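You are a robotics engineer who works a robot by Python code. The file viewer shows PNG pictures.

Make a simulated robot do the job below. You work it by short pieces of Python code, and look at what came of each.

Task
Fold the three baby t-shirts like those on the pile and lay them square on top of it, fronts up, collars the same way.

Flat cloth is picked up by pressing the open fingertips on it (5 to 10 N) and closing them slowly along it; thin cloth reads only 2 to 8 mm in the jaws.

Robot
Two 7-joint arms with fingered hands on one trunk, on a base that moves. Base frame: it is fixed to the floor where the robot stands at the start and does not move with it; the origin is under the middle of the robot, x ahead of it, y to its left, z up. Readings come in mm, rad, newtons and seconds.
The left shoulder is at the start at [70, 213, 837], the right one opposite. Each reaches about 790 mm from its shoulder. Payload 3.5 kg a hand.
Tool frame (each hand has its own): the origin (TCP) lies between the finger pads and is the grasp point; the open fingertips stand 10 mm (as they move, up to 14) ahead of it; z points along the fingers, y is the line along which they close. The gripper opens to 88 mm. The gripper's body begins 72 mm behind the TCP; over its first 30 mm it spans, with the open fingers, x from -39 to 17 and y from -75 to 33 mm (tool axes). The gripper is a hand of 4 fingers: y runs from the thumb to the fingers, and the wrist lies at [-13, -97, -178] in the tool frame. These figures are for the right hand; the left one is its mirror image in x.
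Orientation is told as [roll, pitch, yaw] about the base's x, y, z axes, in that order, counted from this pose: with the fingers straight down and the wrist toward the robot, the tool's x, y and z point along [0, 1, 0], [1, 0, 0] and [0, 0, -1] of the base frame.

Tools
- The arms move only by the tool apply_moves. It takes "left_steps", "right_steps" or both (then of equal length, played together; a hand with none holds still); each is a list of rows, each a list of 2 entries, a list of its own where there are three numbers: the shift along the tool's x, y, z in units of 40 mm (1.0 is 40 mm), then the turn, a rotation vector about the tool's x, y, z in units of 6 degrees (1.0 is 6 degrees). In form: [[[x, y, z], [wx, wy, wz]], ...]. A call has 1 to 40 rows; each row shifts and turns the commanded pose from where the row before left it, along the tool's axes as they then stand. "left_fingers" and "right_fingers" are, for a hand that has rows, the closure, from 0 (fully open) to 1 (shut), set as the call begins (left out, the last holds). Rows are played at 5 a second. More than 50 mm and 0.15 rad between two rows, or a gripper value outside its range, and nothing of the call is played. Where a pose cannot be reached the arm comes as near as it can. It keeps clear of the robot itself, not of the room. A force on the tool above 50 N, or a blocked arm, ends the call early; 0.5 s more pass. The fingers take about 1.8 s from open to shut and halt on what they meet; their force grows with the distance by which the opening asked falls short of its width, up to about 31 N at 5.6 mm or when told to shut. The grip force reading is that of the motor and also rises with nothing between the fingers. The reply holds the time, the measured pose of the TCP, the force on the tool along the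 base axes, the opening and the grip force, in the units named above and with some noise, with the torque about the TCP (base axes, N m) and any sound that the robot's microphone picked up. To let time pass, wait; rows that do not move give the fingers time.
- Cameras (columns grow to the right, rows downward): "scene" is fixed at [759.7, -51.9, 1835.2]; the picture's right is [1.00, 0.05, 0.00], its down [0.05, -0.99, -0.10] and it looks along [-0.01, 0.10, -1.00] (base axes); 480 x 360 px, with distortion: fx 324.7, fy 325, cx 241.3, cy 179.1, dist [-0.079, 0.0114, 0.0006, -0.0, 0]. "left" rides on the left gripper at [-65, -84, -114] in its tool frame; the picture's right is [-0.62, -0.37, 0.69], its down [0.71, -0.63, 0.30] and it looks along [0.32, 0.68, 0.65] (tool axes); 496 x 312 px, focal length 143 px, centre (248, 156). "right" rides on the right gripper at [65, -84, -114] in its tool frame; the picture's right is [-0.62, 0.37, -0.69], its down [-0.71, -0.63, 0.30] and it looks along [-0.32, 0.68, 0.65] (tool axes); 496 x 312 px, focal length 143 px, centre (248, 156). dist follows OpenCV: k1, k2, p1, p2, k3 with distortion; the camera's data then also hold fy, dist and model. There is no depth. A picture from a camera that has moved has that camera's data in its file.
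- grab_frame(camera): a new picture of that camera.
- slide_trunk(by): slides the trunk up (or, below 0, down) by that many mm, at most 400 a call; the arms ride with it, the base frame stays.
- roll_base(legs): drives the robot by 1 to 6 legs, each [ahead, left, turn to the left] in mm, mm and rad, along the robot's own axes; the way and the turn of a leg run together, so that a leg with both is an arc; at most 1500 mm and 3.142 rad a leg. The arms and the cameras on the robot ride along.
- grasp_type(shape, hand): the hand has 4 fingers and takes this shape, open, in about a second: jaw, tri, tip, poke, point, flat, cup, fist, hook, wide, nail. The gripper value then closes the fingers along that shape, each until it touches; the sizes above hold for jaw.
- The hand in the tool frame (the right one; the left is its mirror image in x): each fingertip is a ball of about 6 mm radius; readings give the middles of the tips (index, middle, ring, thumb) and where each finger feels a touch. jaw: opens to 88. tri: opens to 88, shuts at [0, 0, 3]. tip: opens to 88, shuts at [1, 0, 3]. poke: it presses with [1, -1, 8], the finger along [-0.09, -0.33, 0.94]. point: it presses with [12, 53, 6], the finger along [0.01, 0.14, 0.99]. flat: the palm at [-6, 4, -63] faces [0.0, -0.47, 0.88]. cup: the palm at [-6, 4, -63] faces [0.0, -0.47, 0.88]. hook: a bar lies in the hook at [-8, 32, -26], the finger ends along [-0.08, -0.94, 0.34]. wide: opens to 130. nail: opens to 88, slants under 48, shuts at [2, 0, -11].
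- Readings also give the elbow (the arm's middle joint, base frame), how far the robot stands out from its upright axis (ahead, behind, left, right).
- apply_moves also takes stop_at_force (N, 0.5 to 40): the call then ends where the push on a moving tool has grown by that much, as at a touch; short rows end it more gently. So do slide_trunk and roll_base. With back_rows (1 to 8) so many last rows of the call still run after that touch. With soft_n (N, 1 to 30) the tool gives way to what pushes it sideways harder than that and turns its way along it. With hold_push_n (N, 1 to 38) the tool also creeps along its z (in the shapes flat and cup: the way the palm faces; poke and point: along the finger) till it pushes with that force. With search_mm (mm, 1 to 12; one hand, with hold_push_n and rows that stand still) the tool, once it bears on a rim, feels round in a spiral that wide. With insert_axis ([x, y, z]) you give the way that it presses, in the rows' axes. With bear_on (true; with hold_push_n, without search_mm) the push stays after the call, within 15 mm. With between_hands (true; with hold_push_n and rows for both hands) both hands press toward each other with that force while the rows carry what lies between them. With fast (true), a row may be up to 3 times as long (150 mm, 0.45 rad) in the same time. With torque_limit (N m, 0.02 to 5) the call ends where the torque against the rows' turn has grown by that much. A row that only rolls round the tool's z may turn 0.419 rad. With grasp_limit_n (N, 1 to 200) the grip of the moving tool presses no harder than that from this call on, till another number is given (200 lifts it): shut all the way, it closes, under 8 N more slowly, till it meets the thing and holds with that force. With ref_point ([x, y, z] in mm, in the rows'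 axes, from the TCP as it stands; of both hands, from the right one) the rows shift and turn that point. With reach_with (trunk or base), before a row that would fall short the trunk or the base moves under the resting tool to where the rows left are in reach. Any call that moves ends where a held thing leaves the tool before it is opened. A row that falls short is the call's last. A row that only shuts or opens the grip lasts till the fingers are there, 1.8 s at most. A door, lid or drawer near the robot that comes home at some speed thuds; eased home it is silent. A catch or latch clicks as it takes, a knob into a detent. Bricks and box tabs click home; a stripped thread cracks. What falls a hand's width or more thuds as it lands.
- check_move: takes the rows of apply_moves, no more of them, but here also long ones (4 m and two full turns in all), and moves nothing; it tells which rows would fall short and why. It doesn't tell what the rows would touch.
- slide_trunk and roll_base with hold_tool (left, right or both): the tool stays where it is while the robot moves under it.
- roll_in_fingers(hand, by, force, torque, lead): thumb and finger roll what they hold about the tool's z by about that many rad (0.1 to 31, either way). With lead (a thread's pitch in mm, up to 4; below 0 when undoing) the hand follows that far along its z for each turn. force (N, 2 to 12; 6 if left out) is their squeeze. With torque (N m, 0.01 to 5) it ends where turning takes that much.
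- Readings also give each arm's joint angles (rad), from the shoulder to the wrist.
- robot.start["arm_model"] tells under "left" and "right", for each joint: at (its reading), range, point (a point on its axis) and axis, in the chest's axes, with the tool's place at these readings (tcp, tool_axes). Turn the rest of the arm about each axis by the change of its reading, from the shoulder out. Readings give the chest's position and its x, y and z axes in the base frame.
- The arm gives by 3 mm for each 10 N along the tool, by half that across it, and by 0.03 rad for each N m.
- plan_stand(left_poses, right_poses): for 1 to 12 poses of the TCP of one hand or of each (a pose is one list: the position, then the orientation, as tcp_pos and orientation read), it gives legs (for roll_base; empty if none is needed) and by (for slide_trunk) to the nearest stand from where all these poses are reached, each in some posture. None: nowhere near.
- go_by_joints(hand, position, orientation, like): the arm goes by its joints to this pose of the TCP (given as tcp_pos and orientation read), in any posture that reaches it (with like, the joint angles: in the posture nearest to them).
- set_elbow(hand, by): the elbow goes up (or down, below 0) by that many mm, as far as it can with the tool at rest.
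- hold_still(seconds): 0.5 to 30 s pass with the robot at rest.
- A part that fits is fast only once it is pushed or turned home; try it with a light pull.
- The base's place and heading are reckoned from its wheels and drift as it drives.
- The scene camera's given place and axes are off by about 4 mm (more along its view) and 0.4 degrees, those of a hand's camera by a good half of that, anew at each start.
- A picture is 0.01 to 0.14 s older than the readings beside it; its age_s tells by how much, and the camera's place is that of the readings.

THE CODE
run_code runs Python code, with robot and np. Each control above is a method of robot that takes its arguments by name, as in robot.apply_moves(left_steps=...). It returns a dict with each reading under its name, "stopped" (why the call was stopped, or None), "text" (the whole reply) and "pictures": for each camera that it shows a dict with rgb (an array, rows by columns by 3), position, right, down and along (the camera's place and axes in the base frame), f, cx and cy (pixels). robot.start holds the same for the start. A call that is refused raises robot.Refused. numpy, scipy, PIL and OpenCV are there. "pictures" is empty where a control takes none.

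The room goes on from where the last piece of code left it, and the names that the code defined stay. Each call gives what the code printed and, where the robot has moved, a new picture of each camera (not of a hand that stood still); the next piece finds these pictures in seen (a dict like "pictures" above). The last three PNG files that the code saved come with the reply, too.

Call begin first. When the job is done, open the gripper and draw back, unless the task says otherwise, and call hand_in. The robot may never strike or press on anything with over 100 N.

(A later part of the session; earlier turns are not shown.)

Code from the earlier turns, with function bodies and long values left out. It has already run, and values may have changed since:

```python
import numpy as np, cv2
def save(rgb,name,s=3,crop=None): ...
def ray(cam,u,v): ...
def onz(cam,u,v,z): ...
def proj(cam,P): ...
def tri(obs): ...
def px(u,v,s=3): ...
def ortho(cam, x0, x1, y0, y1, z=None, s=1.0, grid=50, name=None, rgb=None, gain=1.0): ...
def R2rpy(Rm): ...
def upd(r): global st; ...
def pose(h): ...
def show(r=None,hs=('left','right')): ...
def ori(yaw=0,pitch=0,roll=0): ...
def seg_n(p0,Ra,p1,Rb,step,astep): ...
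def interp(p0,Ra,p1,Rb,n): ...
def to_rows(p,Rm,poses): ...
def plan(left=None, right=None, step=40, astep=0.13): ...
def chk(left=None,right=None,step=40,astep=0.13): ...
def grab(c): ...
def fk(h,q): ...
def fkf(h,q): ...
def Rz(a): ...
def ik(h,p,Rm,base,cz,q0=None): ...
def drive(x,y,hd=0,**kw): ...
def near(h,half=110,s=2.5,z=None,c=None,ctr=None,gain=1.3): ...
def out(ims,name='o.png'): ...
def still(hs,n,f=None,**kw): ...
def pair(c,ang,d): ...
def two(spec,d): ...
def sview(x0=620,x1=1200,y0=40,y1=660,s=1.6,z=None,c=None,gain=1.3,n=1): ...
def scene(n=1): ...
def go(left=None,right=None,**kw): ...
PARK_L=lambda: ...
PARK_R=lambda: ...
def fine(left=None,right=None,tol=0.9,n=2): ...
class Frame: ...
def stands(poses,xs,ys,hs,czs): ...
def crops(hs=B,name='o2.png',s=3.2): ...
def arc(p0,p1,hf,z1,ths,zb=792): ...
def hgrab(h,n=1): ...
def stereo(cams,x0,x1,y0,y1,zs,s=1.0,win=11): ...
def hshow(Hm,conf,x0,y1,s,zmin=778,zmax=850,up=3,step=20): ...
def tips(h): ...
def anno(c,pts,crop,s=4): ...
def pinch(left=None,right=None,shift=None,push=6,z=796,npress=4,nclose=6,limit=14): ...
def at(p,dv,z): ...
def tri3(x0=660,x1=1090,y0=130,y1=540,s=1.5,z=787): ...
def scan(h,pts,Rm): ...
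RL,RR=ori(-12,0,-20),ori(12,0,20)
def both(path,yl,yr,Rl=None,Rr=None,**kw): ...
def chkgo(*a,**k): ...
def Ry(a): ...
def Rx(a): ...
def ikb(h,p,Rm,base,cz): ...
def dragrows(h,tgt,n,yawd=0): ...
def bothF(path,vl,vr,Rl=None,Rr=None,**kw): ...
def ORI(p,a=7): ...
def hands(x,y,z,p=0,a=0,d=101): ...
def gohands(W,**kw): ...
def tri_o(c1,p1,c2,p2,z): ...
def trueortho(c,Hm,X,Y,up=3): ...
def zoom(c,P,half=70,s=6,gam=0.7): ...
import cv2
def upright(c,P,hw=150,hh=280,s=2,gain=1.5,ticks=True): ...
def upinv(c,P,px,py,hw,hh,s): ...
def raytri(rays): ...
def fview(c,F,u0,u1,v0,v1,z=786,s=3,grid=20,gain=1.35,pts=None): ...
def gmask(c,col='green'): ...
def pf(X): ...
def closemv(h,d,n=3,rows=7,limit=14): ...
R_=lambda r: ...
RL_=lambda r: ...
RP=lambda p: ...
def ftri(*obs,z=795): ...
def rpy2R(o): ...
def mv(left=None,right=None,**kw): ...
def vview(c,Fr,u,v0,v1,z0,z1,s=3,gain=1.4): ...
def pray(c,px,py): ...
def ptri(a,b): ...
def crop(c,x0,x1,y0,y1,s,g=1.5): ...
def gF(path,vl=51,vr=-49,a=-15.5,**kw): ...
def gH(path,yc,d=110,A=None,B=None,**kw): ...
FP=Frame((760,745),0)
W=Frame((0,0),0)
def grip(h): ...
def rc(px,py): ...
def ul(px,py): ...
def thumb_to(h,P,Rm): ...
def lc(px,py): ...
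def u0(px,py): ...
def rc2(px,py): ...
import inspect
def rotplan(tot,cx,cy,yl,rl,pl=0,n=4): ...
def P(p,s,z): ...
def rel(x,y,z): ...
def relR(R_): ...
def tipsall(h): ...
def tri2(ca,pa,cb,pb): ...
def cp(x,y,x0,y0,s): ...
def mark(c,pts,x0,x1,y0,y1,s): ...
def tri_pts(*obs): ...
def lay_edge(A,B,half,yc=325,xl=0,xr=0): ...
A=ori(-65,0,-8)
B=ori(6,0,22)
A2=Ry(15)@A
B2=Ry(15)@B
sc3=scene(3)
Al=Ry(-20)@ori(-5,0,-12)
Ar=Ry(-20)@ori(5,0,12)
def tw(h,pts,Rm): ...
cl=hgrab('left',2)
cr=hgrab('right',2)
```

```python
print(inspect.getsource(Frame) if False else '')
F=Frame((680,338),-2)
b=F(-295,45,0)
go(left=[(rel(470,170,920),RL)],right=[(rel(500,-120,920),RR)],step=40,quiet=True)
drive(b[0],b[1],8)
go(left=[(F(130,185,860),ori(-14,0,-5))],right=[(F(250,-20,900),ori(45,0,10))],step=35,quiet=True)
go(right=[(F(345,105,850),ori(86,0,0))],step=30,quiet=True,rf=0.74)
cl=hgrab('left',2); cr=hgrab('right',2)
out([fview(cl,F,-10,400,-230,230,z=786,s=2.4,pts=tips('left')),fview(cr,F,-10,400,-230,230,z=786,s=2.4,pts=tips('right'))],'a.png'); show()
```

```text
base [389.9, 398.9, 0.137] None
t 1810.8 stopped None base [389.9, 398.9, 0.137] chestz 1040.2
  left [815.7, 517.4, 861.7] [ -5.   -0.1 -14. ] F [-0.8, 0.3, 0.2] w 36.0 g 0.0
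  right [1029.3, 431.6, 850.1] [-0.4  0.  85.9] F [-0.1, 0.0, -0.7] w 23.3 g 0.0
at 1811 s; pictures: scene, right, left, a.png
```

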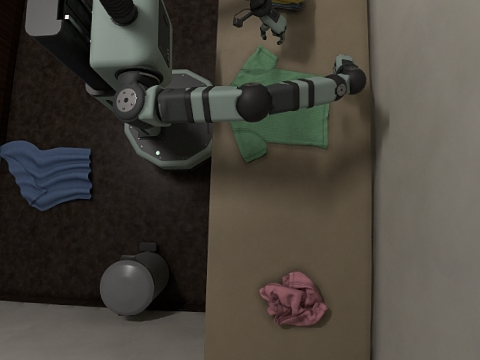

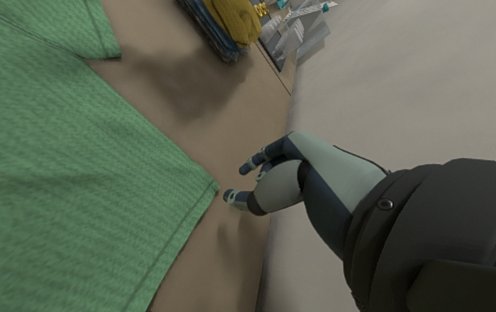

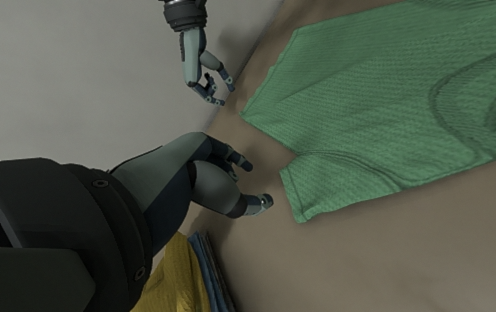

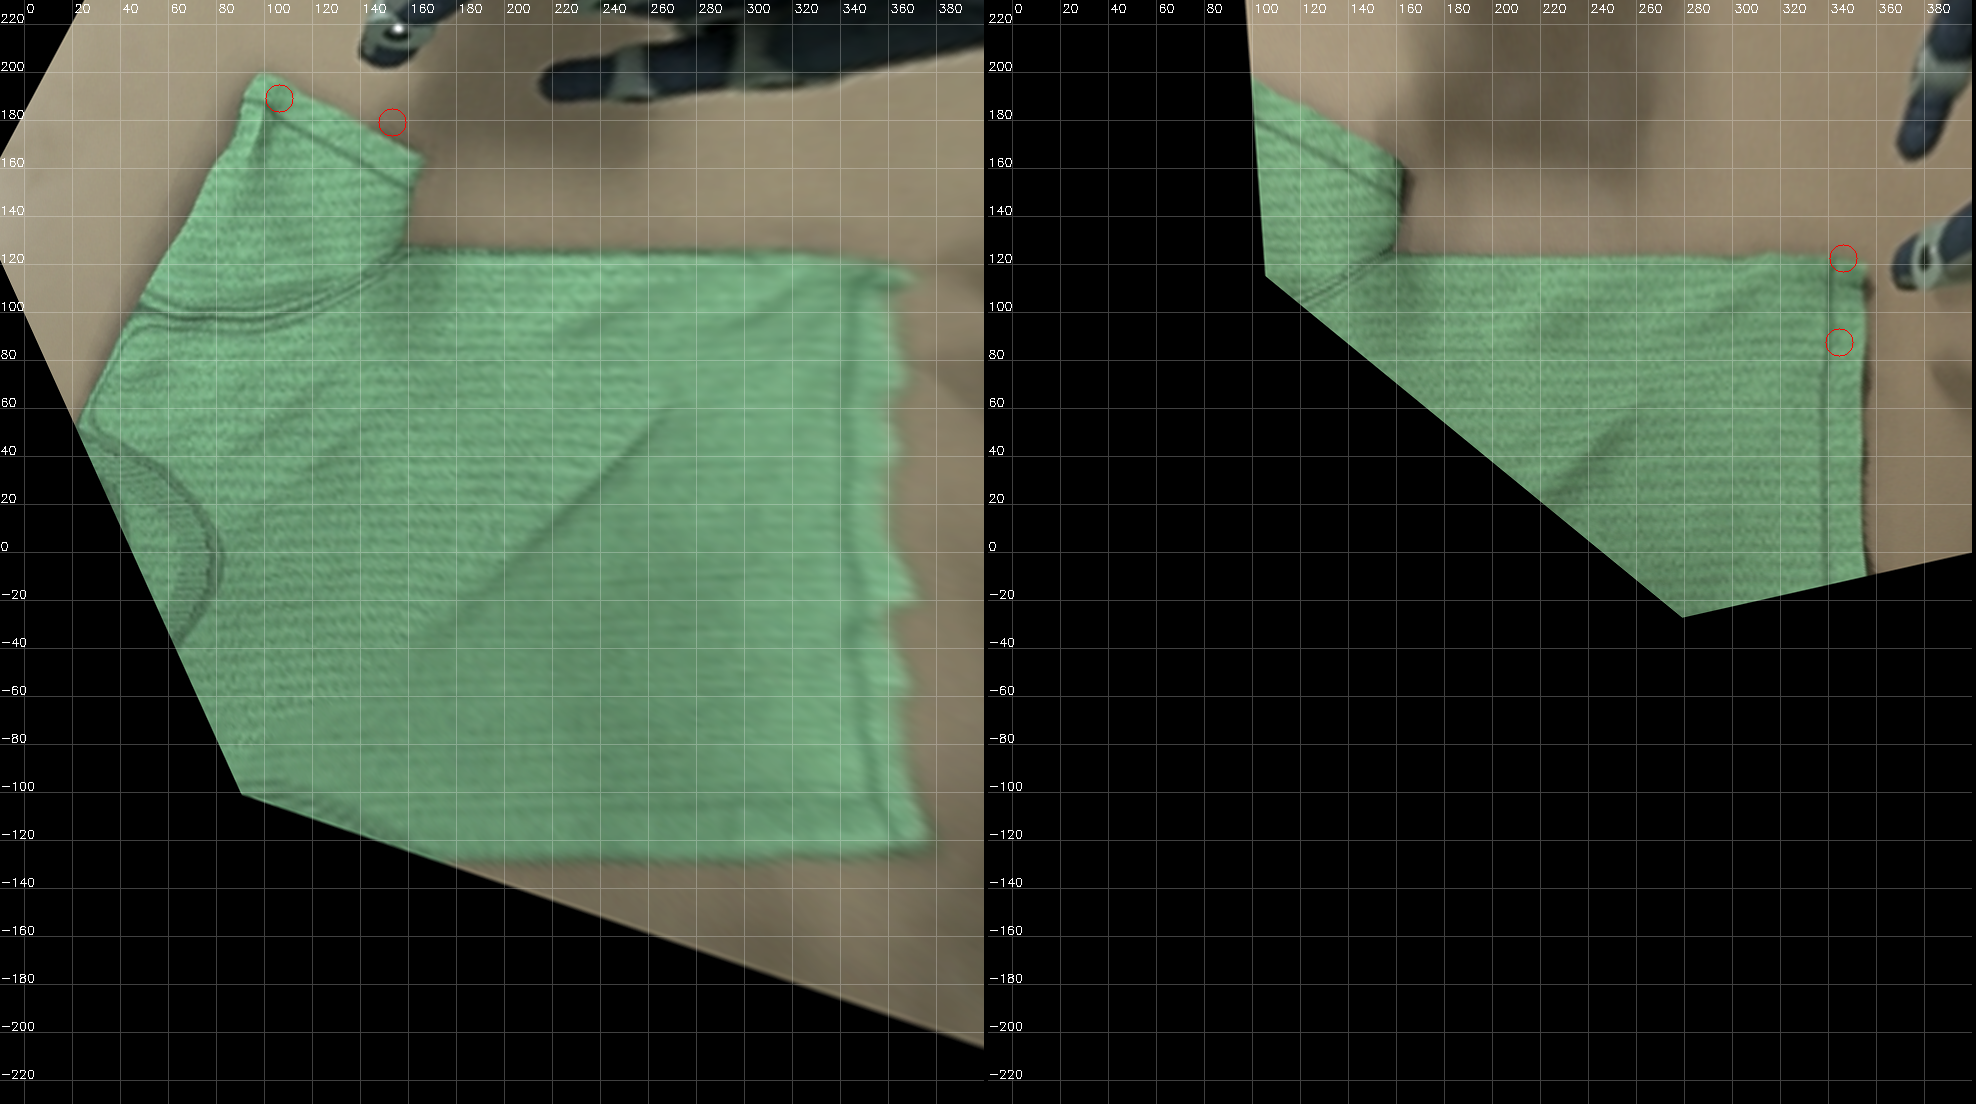

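```python
Rs=ori(-28,0,-5); Rh=ori(86,0,0)
print(chk(left=[(F(126,175,793),Rs)],right=[(F(343,103,793),Rh)])['text'][:100])
go(left=[(F(126,175,815),Rs)],right=[(F(343,103,815),Rh)],step=20,quiet=True,lf=0.62,rf=0.74)
fine(left=(F(126,175,815),Rs),right=(F(343,103,815),Rh))
pinch(left=(F(126,175,0),Rs),right=(F(343,103,0),Rh),push=6.5,z=794,limit=12,nclose=7)
Sp=[(160,815),(130,845)]; Hp=[(102,798),(100,805)]
go(left=[(F(126,v,z),Rs) for v,z in Sp],right=[(F(343,v,z),Rh) for v,z in Hp],step=14,quiet=True)
print(grip('left'),grip('right'))
cl=hgrab('left',2); cr=hgrab('right',2)
out([cv2.resize(cl['rgb'],None,fx=2,fy=2,interpolation=cv2.INTER_CUBIC),cv2.resize(cr['rgb'],None,fx=2,fy=2,interpolation=cv2.INTER_CUBIC)],'b.png')
```

```text
every row is in reach
left fingertips at the last pose, as now bent (base frame): [[833.0, 497.0, 78
t 1816.3 stopped None base [389.9, 399.0, 0.137] chestz 1042.0
  left [811.1, 509.2, 790.9] [ -4.6  -0.2 -28. ] F [-0.9, 0.6, 8.1] w 29.1 g 0.1
  right [1026.7, 428.3, 790.7] [-0.2 -0.1 86.2] F [-0.5, -0.7, 7.0] w 24.0 g 0.2
t 1818.2 stopped None base [389.9, 398.9, 0.137] chestz 1041.9
  left [811.6, 509.3, 791.1] [ -4.6  -0.1 -28. ] F [-1.2, -1.1, 7.1] w 0.2 g 12.3
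  right [1027.9, 427.4, 792.4] [-0.2 -0.1 86.1] F [0.1, -1.3, 6.4] w 0.0 g 12.2
[[[-2.3, -0.9, 2.5], [-0.7, -12.4, 3.7]], [[1.0, 2.7, 2.8], [-0.2, -10.0, 3.1]]]
('left', [-1.4, 1.3, 3.5], [-0.7, -12.4, 3.7], 'gap', 13.7, 'dx', -0.7, 'g', 12.5) ('right', [2.1, 2.2, 3.3], [-0.2, -10.0, 3.1], 'gap', 12.4, 'dx', 2.3, 'g', 11.7)
at 1820 s; pictures: scene, right, left, b.png
```

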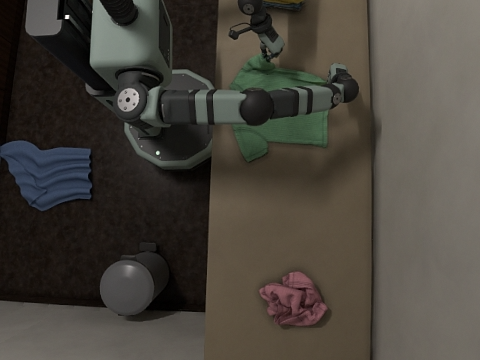

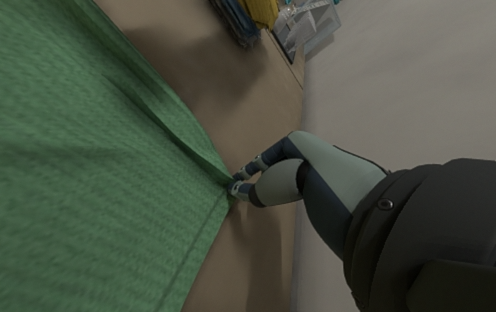

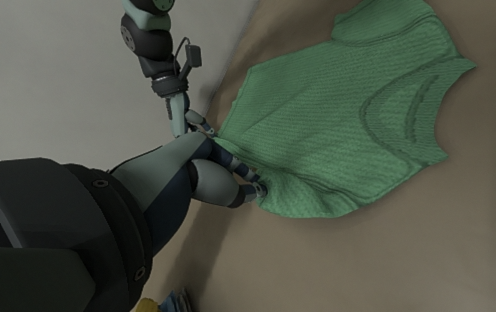

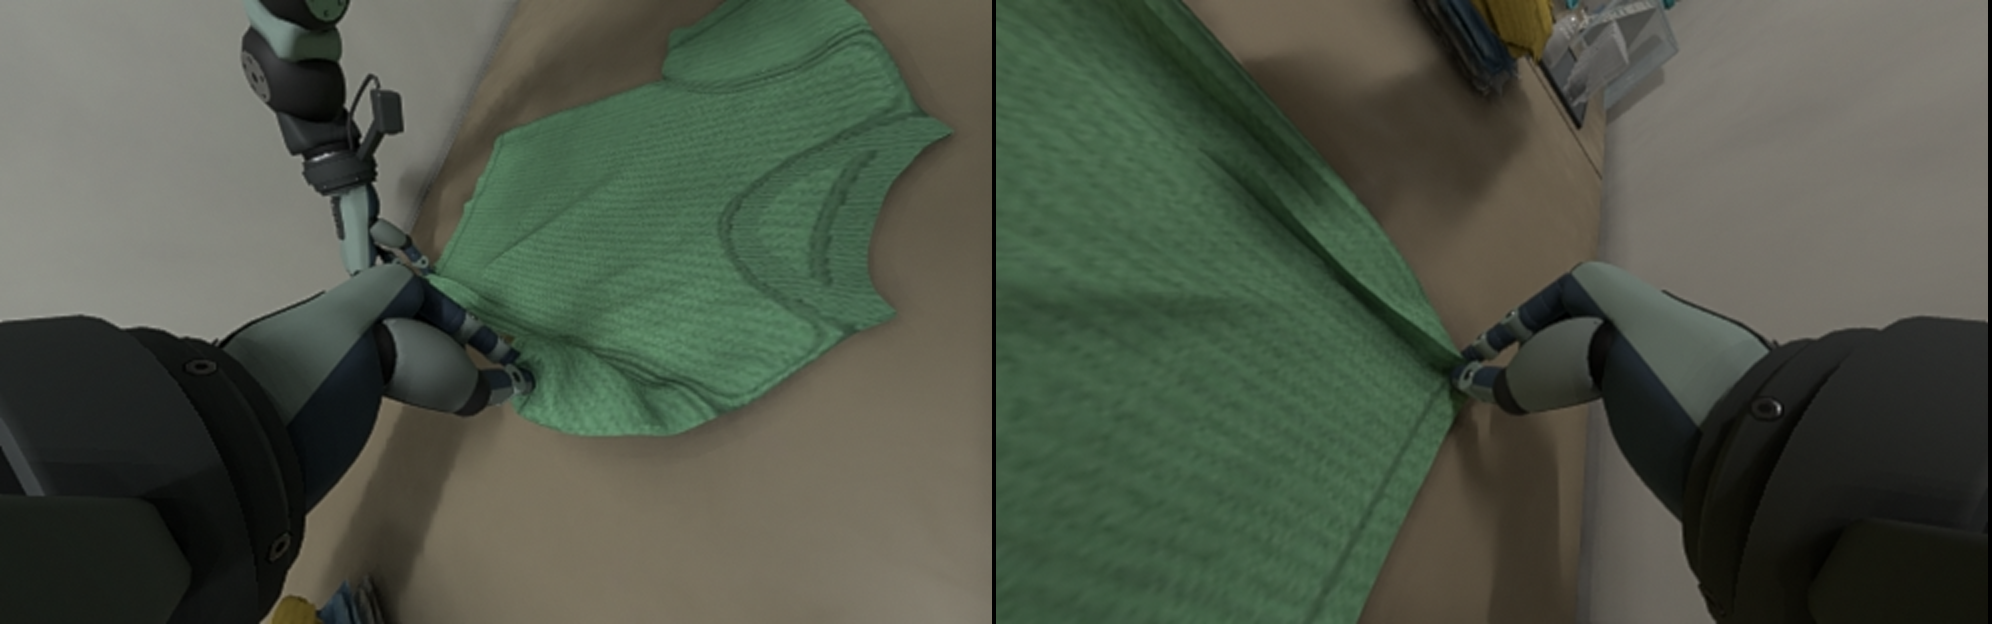

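```python
Sp=[(75,885,-10),(20,850,5),(-18,818,15),(-30,804,18)]; Hp=[(88,824),(68,824),(53,810),(47,803)]
Lw=[(F(126,v,z),ori(y_,0,-5)) for v,z,y_ in Sp]; Rw=[(F(343,v,z),Rh) for v,z in Hp]
print(chk(left=Lw,right=Rw)['text'][:250])
go(left=Lw,right=Rw,step=14,quiet=True)
print(grip('left'),grip('right'))
cl=hgrab('left',2); cr=hgrab('right',2)
out([fview(cl,F,-10,400,-130,150,z=790,s=2.4,pts=tips('left')),fview(cr,F,-10,400,-130,150,z=790,s=2.4,pts=tips('right'))],'a.png')
out([cv2.resize(cl['rgb'],None,fx=2,fy=2,interpolation=cv2.INTER_CUBIC),cv2.resize(cr['rgb'],None,fx=2,fy=2,interpolation=cv2.INTER_CUBIC)],'b.png')
```

```text
left hand would fall short: row 8 (row 8: the arm would meet the robot's body; short by 21.0 mm and 0.07 rad; the last pose is in reach with the trunk moved by 50.0 mm; with reach_with the robot looks for a place from which the rows are in reach)
lef
NOT MOVED: left hand would fall short: row 8 (row 8: the arm would meet the robot's body; short by 21.0 mm and 0.07 rad; the last pose is in reach with the trunk moved by 50.0 mm; with reach_with the robot looks for a place from which the rows are in reach)
left fingertips at the last pose, as now bent (base frame): [[805.0, 302.0, 801.0], [799.0, 314.0, 852.0], [793.0, 327.0, 856.0], [792.0, 300.0, 800.0]]
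right fingertips at the last pose, as now bent (base frame): [[1022.0, 375.0, 800.0], [1031.0, 371.0, 852.0], [1045.0, 368.0, 858.0], [1023.0, 363.0, 800.0]]
Traceback (most recent call last):
  File "code349", line 4, in <module>
    go(left=Lw,right=Rw,step=14,quiet=True)
    ~~^^^^^^^^^^^^^^^^^^^^^^^^^^^^^^^^^^^^^
  File "code23", line 3, in go
    def go(left=None,right=None,**kw): return _go(left,right,**kw)
                                              ~~~^^^^^^^^^^^^^^^^^
  File "code18", line 12, in go
    if not c.startswith('every'): print('NOT MOVED:',c); raise RuntimeError('unreachable')
                                                         ^^^^^^^^^^^^^^^^^^^^^^^^^^^^^^^^^
RuntimeError: unreachable
at 1821 s; pictures: scene
```

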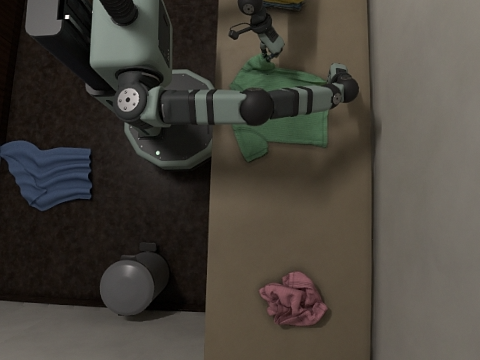

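```python
Sp=[(75,885,-20),(20,850,-12),(-18,818,-8),(-30,804,-6)]
Lw=[(F(126,v,z),ori(y_,0,-8)) for v,z,y_ in Sp]
print(chk(left=Lw,right=Rw)['text'][:250])
go(left=Lw,right=Rw,step=14,quiet=True)
print(grip('left'),grip('right'))
cl=hgrab('left',2); cr=hgrab('right',2)
out([fview(cl,F,-10,400,-130,150,z=790,s=2.4,pts=tips('left')),fview(cr,F,-10,400,-130,150,z=790,s=2.4,pts=tips('right'))],'a.png')
out([cv2.resize(cl['rgb'],None,fx=2,fy=2,interpolation=cv2.INTER_CUBIC),cv2.resize(cr['rgb'],None,fx=2,fy=2,interpolation=cv2.INTER_CUBIC)],'b.png')
```

```text
every row is in reach
left fingertips at the last pose, as now bent (base frame): [[804.0, 301.0, 801.0], [803.0, 317.0, 851.0], [804.0, 332.0, 855.0], [792.0, 304.0, 800.0]]
right fingertips at the last pose, as now bent (base frame): [[1022.0, 375.
('left', [-1.4, 1.3, 3.5], [0.7, -10.4, 2.8], 'gap', 11.9, 'dx', -2.1, 'g', 12.4) ('right', [2.1, 2.2, 3.3], [-0.2, -10.0, 3.1], 'gap', 12.4, 'dx', 2.3, 'g', 12.3)
at 1825 s; pictures: scene, right, left, a.png, b.png
```

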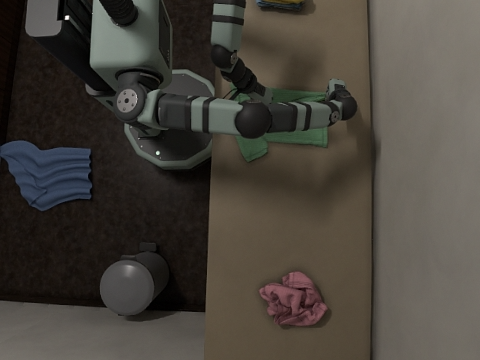

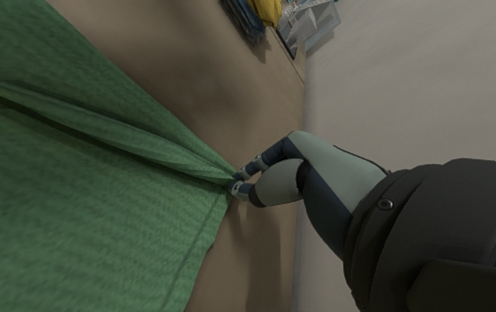

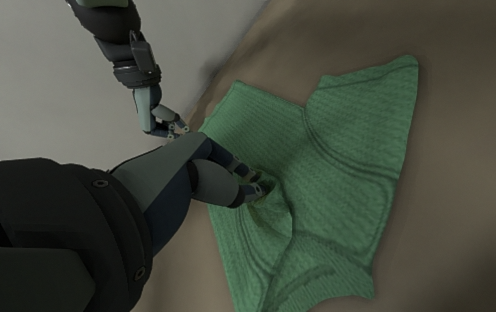

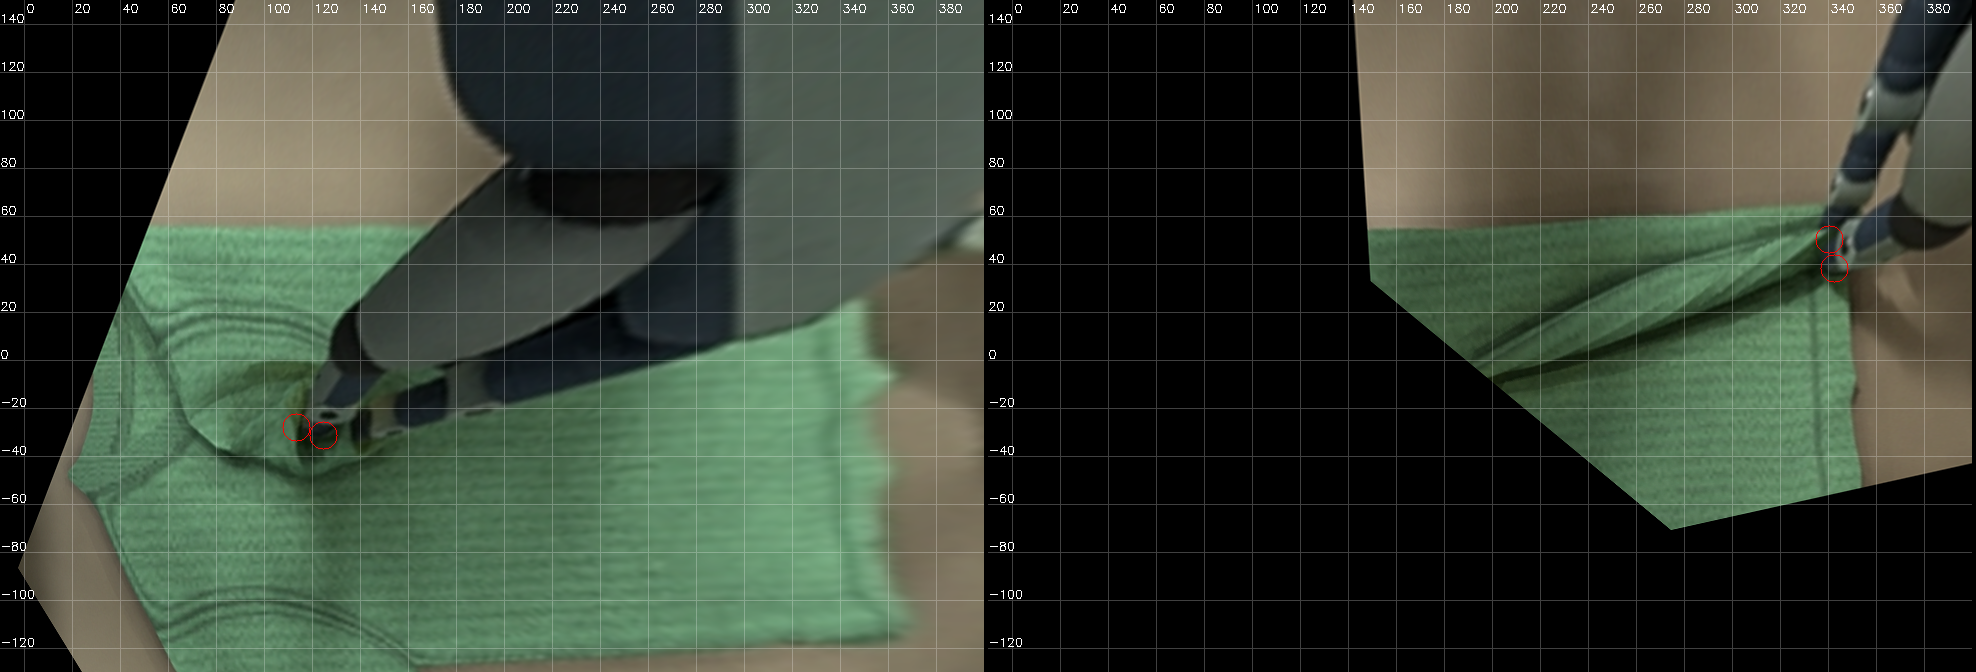

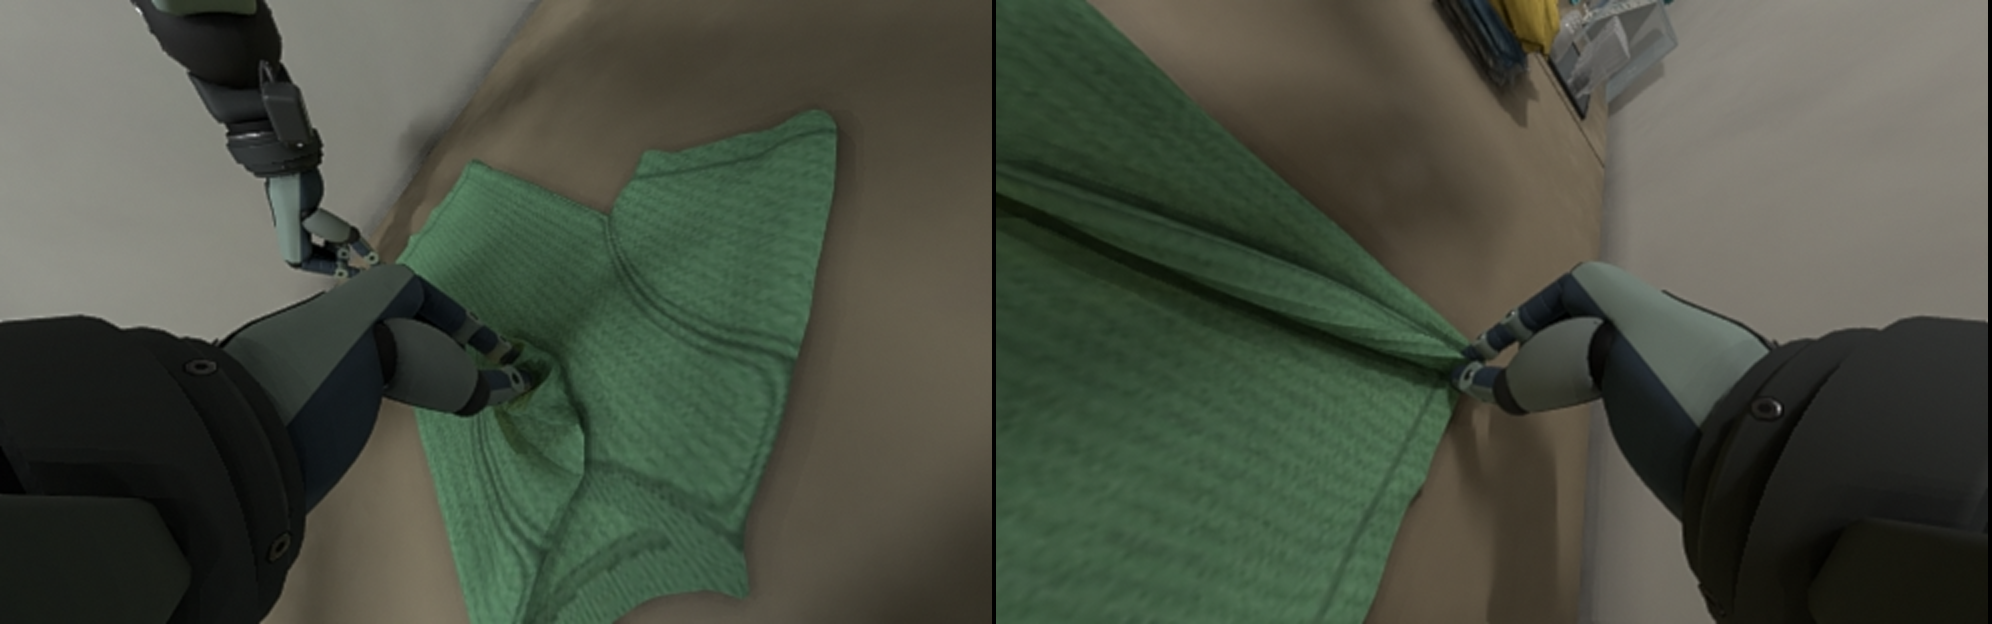

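```python
Sp=[(20,848,-10),(70,876,-15),(100,866,-18),(72,872,-15),(35,846,-10),(8,815,-6),(2,805,-6)]; Hp=[(62,818),(80,818),(90,812),(80,818),(68,816),(58,808),(54,803)]
Lw=[(F(126,v,z),ori(y_,0,-8)) for v,z,y_ in Sp]; Rw=[(F(344,v,z),Rh) for v,z in Hp]
go(left=Lw,right=Rw,step=14,quiet=True)
print(grip('left'),grip('right'))
cl=hgrab('left',2); cr=hgrab('right',2)
out([fview(cl,F,-10,400,-130,150,z=790,s=2.4,pts=tips('left')),fview(cr,F,-10,400,-130,150,z=790,s=2.4,pts=tips('right'))],'a.png')
```

```text
('left', [-1.4, 1.3, 3.5], [0.7, -10.4, 2.8], 'gap', 11.9, 'dx', -2.1, 'g', 12.4) ('right', [2.1, 2.2, 3.3], [-0.2, -10.0, 3.1], 'gap', 12.4, 'dx', 2.3, 'g', 11.8)
at 1830 s; pictures: scene, right, left, a.png
```

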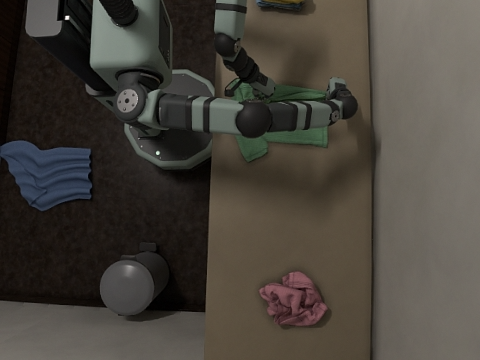

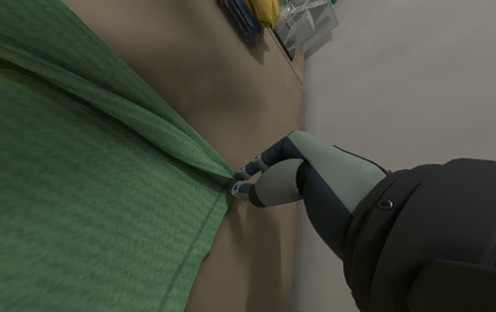

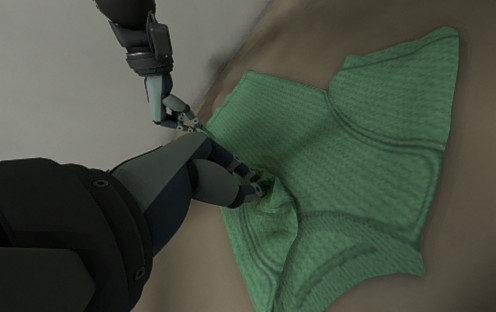

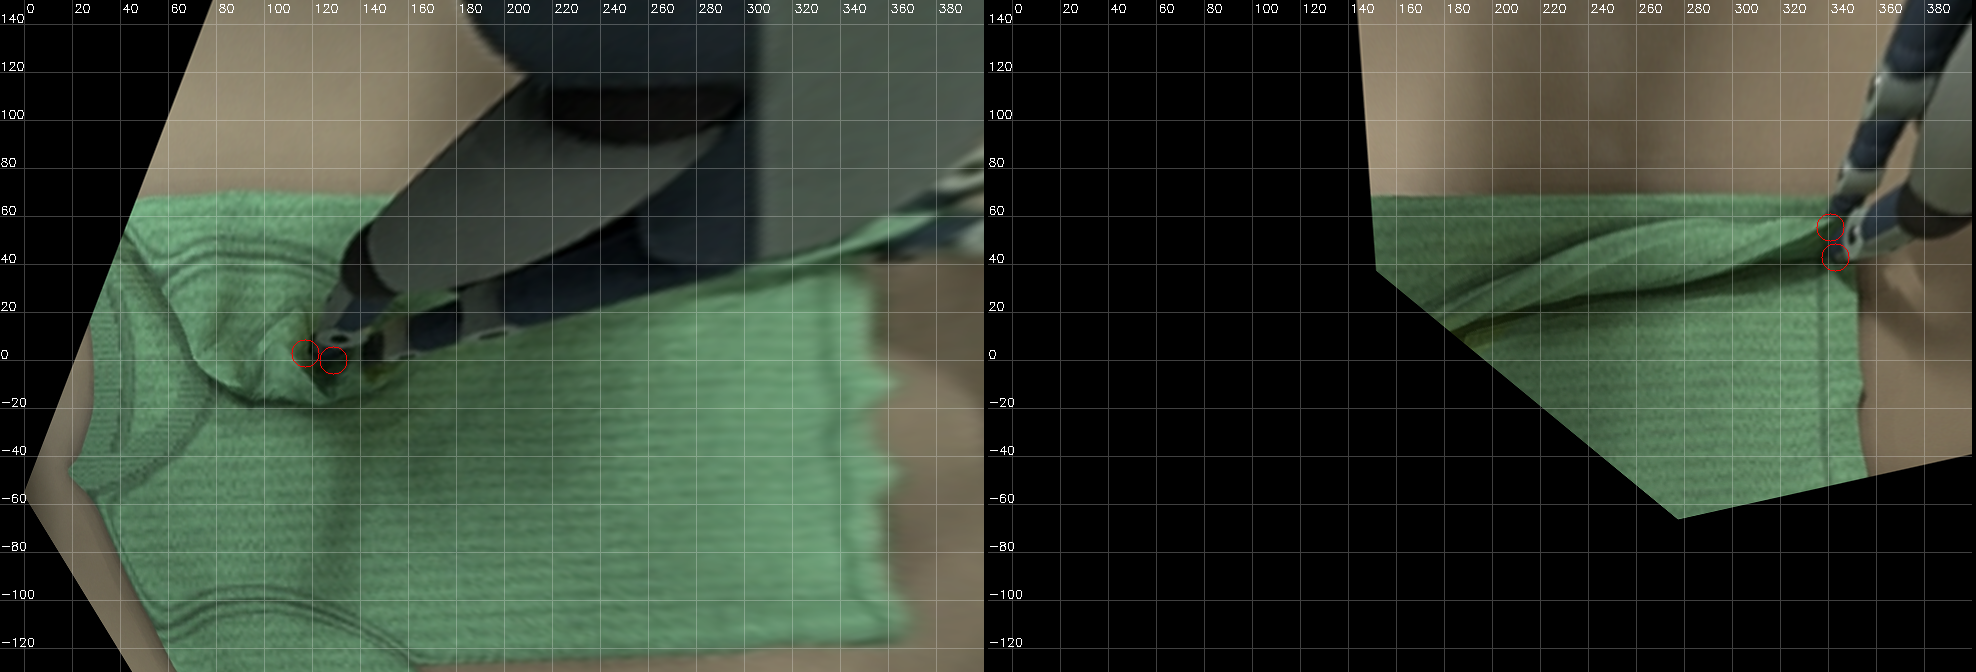

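```python
still(('left','right'),6,f={'left':0.66,'right':0.68})
Rs=ori(-6,0,-8)
go(left=[(F(126,-5,835),Rs),(F(110,40,870),Rs)],right=[(F(344,54,830),Rh),(F(344,40,860),Rh)],step=14,quiet=True)
cl=hgrab('left',2); cr=hgrab('right',2)
out([fview(cl,F,-10,400,-130,150,z=795,s=2.4,pts=tips('left')),fview(cr,F,-10,400,-130,150,z=795,s=2.4,pts=tips('right'))],'a.png')
out([cv2.resize(cl['rgb'],None,fx=2,fy=2,interpolation=cv2.INTER_CUBIC),cv2.resize(cr['rgb'],None,fx=2,fy=2,interpolation=cv2.INTER_CUBIC)],'b.png')
```

```text
at 1834 s; pictures: scene, right, left, a.png, b.png
```

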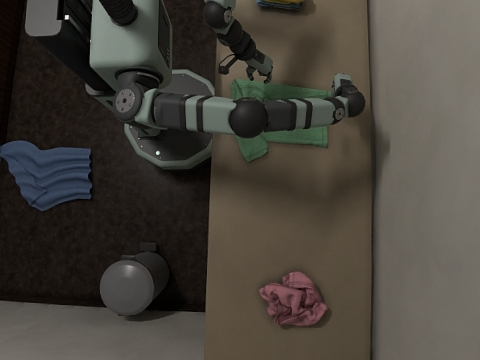

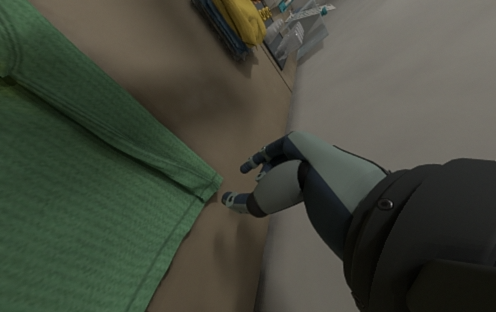

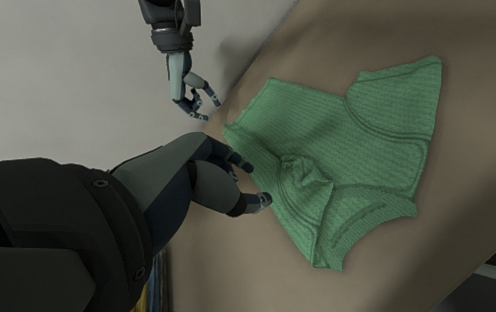

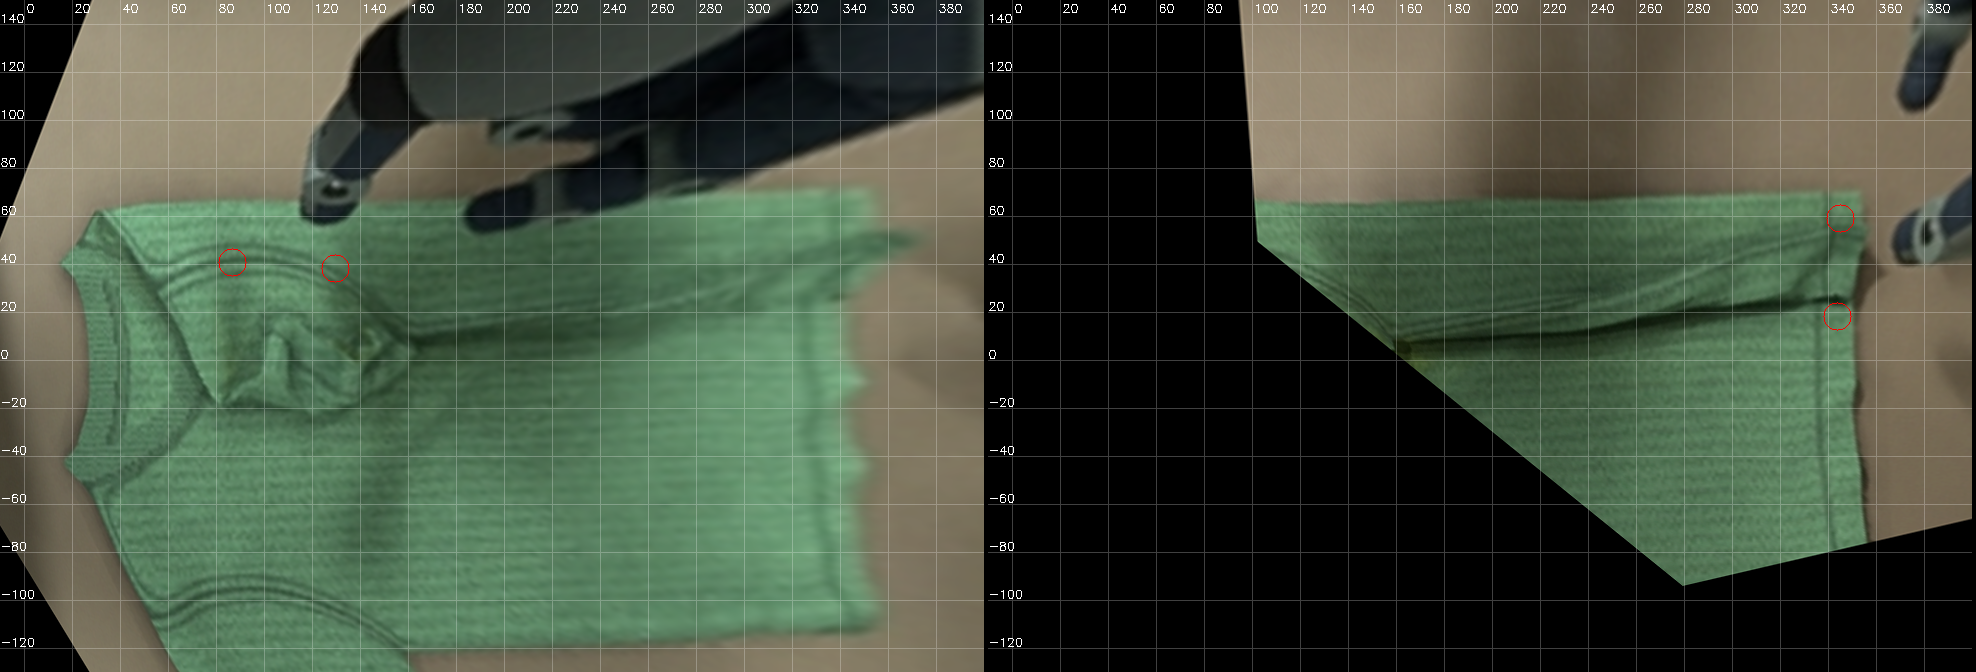

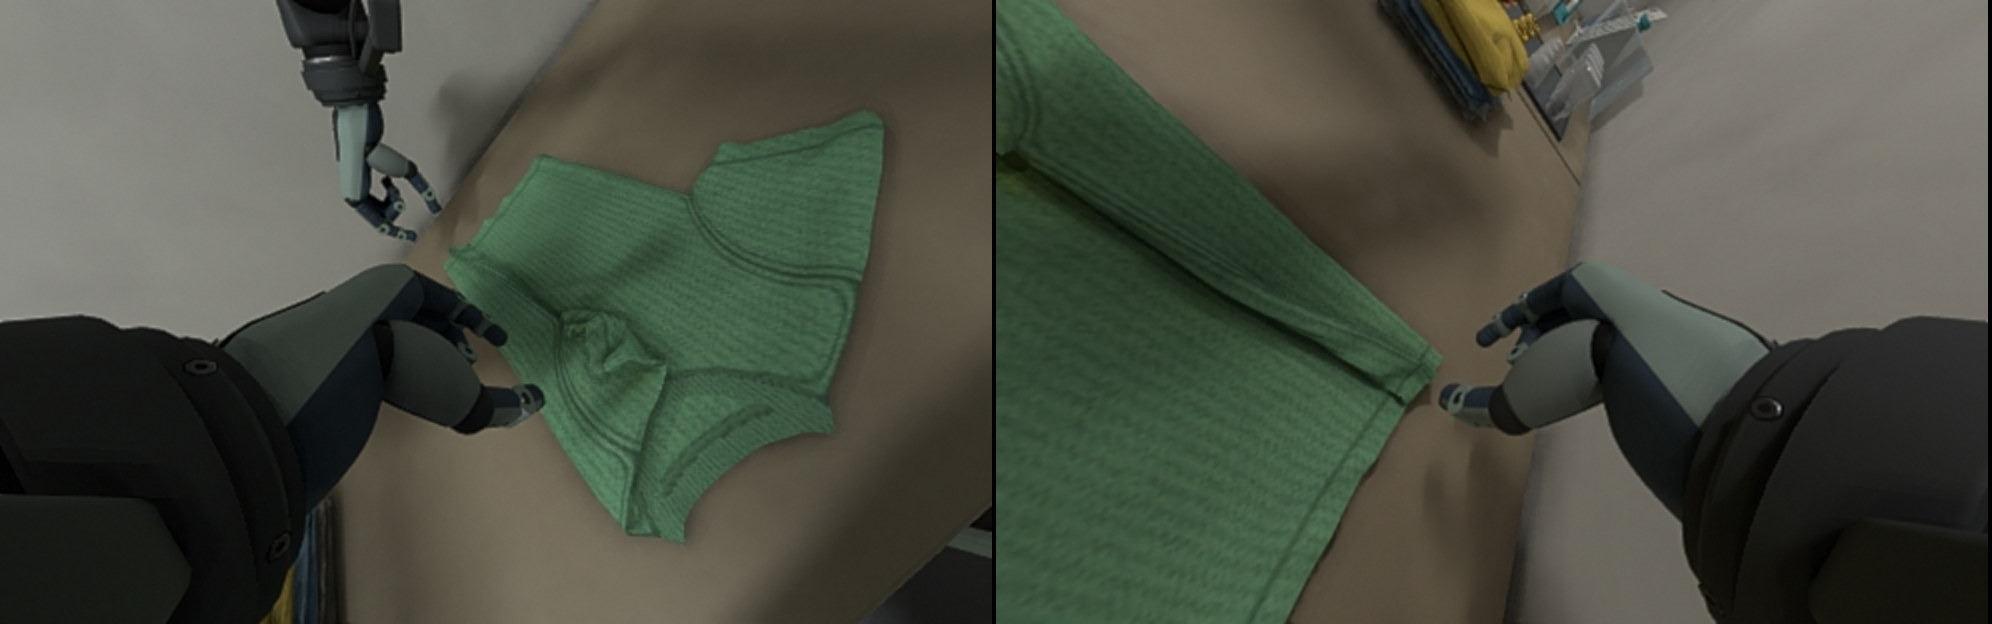

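```python
import inspect
show()
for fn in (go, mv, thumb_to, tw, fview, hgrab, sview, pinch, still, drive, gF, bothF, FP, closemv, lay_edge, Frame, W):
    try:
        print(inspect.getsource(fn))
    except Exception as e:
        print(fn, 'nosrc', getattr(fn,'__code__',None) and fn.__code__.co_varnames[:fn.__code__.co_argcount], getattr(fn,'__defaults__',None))
```

```text
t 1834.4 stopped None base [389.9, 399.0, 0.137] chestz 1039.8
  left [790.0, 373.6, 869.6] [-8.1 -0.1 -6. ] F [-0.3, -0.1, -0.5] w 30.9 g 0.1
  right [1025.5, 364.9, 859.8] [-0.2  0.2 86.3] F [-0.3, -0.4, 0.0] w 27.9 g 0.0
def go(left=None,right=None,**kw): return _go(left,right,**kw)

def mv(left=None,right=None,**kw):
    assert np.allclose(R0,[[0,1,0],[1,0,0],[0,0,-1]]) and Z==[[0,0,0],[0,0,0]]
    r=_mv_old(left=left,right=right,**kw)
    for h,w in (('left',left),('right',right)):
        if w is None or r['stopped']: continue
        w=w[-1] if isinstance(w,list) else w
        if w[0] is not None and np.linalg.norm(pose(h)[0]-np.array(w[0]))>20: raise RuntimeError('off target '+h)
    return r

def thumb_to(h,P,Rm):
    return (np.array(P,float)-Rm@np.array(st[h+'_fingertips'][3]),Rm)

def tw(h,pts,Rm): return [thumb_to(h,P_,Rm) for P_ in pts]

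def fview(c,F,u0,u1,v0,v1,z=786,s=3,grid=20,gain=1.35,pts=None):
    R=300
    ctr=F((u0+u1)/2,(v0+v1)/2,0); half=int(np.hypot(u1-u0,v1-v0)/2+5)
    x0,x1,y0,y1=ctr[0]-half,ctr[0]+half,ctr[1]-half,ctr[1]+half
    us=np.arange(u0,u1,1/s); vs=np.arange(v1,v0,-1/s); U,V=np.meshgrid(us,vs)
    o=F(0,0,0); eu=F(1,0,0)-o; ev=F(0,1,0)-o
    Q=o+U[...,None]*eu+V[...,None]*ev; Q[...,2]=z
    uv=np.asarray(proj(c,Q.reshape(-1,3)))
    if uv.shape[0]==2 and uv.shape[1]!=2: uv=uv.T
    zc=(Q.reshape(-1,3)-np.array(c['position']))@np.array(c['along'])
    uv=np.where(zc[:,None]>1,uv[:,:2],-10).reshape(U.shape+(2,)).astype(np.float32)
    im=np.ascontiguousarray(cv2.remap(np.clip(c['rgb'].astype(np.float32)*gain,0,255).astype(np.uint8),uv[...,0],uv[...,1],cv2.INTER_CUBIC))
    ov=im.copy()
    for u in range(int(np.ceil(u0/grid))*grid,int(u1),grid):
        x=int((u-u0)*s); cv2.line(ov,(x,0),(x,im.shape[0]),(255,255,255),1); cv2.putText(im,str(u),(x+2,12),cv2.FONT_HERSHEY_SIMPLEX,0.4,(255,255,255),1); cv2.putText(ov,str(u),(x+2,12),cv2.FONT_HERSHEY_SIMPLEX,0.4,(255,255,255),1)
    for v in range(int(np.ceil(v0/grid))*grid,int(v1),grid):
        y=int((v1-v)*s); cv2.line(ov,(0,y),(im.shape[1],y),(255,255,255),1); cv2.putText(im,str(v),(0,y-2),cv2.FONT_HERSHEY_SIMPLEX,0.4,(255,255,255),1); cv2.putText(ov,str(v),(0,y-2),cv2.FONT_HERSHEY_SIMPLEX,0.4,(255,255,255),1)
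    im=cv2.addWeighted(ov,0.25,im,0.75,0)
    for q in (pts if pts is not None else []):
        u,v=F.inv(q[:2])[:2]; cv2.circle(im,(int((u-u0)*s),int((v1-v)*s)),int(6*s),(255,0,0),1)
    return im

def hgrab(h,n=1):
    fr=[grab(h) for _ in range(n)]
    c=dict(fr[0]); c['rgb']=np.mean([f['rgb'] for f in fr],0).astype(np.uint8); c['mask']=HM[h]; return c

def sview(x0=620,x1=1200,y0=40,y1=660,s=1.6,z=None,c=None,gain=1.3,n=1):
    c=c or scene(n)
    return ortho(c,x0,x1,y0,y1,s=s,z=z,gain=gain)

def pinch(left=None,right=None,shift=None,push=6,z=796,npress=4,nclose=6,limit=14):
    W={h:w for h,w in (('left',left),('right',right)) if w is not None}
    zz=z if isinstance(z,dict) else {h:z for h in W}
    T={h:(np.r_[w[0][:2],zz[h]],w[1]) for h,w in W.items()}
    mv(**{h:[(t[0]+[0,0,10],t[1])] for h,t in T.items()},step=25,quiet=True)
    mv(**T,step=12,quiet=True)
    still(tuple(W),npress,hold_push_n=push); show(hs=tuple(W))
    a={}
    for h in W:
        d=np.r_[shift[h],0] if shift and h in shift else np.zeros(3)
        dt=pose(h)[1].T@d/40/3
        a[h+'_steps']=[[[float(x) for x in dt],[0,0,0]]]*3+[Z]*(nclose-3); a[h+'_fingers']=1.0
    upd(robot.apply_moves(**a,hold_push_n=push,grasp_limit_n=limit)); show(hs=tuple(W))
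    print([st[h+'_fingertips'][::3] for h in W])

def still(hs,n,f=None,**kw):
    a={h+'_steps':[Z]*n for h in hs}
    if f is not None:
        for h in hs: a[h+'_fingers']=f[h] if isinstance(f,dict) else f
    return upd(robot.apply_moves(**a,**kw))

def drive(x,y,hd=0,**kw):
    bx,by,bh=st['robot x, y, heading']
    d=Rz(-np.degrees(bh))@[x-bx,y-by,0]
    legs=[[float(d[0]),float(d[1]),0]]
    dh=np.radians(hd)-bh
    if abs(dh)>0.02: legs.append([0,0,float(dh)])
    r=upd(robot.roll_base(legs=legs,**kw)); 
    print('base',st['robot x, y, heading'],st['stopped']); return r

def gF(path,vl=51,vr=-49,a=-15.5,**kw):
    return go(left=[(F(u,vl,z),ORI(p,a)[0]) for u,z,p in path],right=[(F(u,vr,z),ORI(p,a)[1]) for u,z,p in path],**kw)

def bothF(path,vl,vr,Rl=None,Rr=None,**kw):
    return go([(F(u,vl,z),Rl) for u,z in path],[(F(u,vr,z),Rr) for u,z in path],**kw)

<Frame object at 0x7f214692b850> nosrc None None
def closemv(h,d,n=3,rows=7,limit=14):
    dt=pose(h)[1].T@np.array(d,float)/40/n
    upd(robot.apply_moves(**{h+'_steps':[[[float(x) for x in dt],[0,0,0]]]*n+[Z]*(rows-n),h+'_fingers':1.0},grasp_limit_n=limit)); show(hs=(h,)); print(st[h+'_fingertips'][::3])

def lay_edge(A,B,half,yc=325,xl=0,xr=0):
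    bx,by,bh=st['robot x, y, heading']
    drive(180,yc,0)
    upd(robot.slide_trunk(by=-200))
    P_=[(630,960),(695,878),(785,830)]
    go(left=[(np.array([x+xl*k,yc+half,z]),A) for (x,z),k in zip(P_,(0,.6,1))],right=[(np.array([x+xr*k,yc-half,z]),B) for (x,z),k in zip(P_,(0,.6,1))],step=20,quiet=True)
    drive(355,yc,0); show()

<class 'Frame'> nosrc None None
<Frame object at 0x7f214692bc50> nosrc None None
at 1834 s; pictures: none, as the robot has not moved
```

```python
cs=scene(4); cl=hgrab('left',2); cr=hgrab('right',2)
a=fview(cs,F,-20,400,-240,160,z=790,s=2)
b=fview(cl,F,-20,400,-240,160,z=795,s=2,pts=tips('left'))
c=fview(cr,F,-20,400,-240,160,z=795,s=2,pts=tips('right'))
out([a,b],'a.png'); out([c],'b.png'); out([cl['rgb'],cr['rgb']],'c.png')
```

```text
at 1834 s; pictures: a.png, b.png, c.png
```

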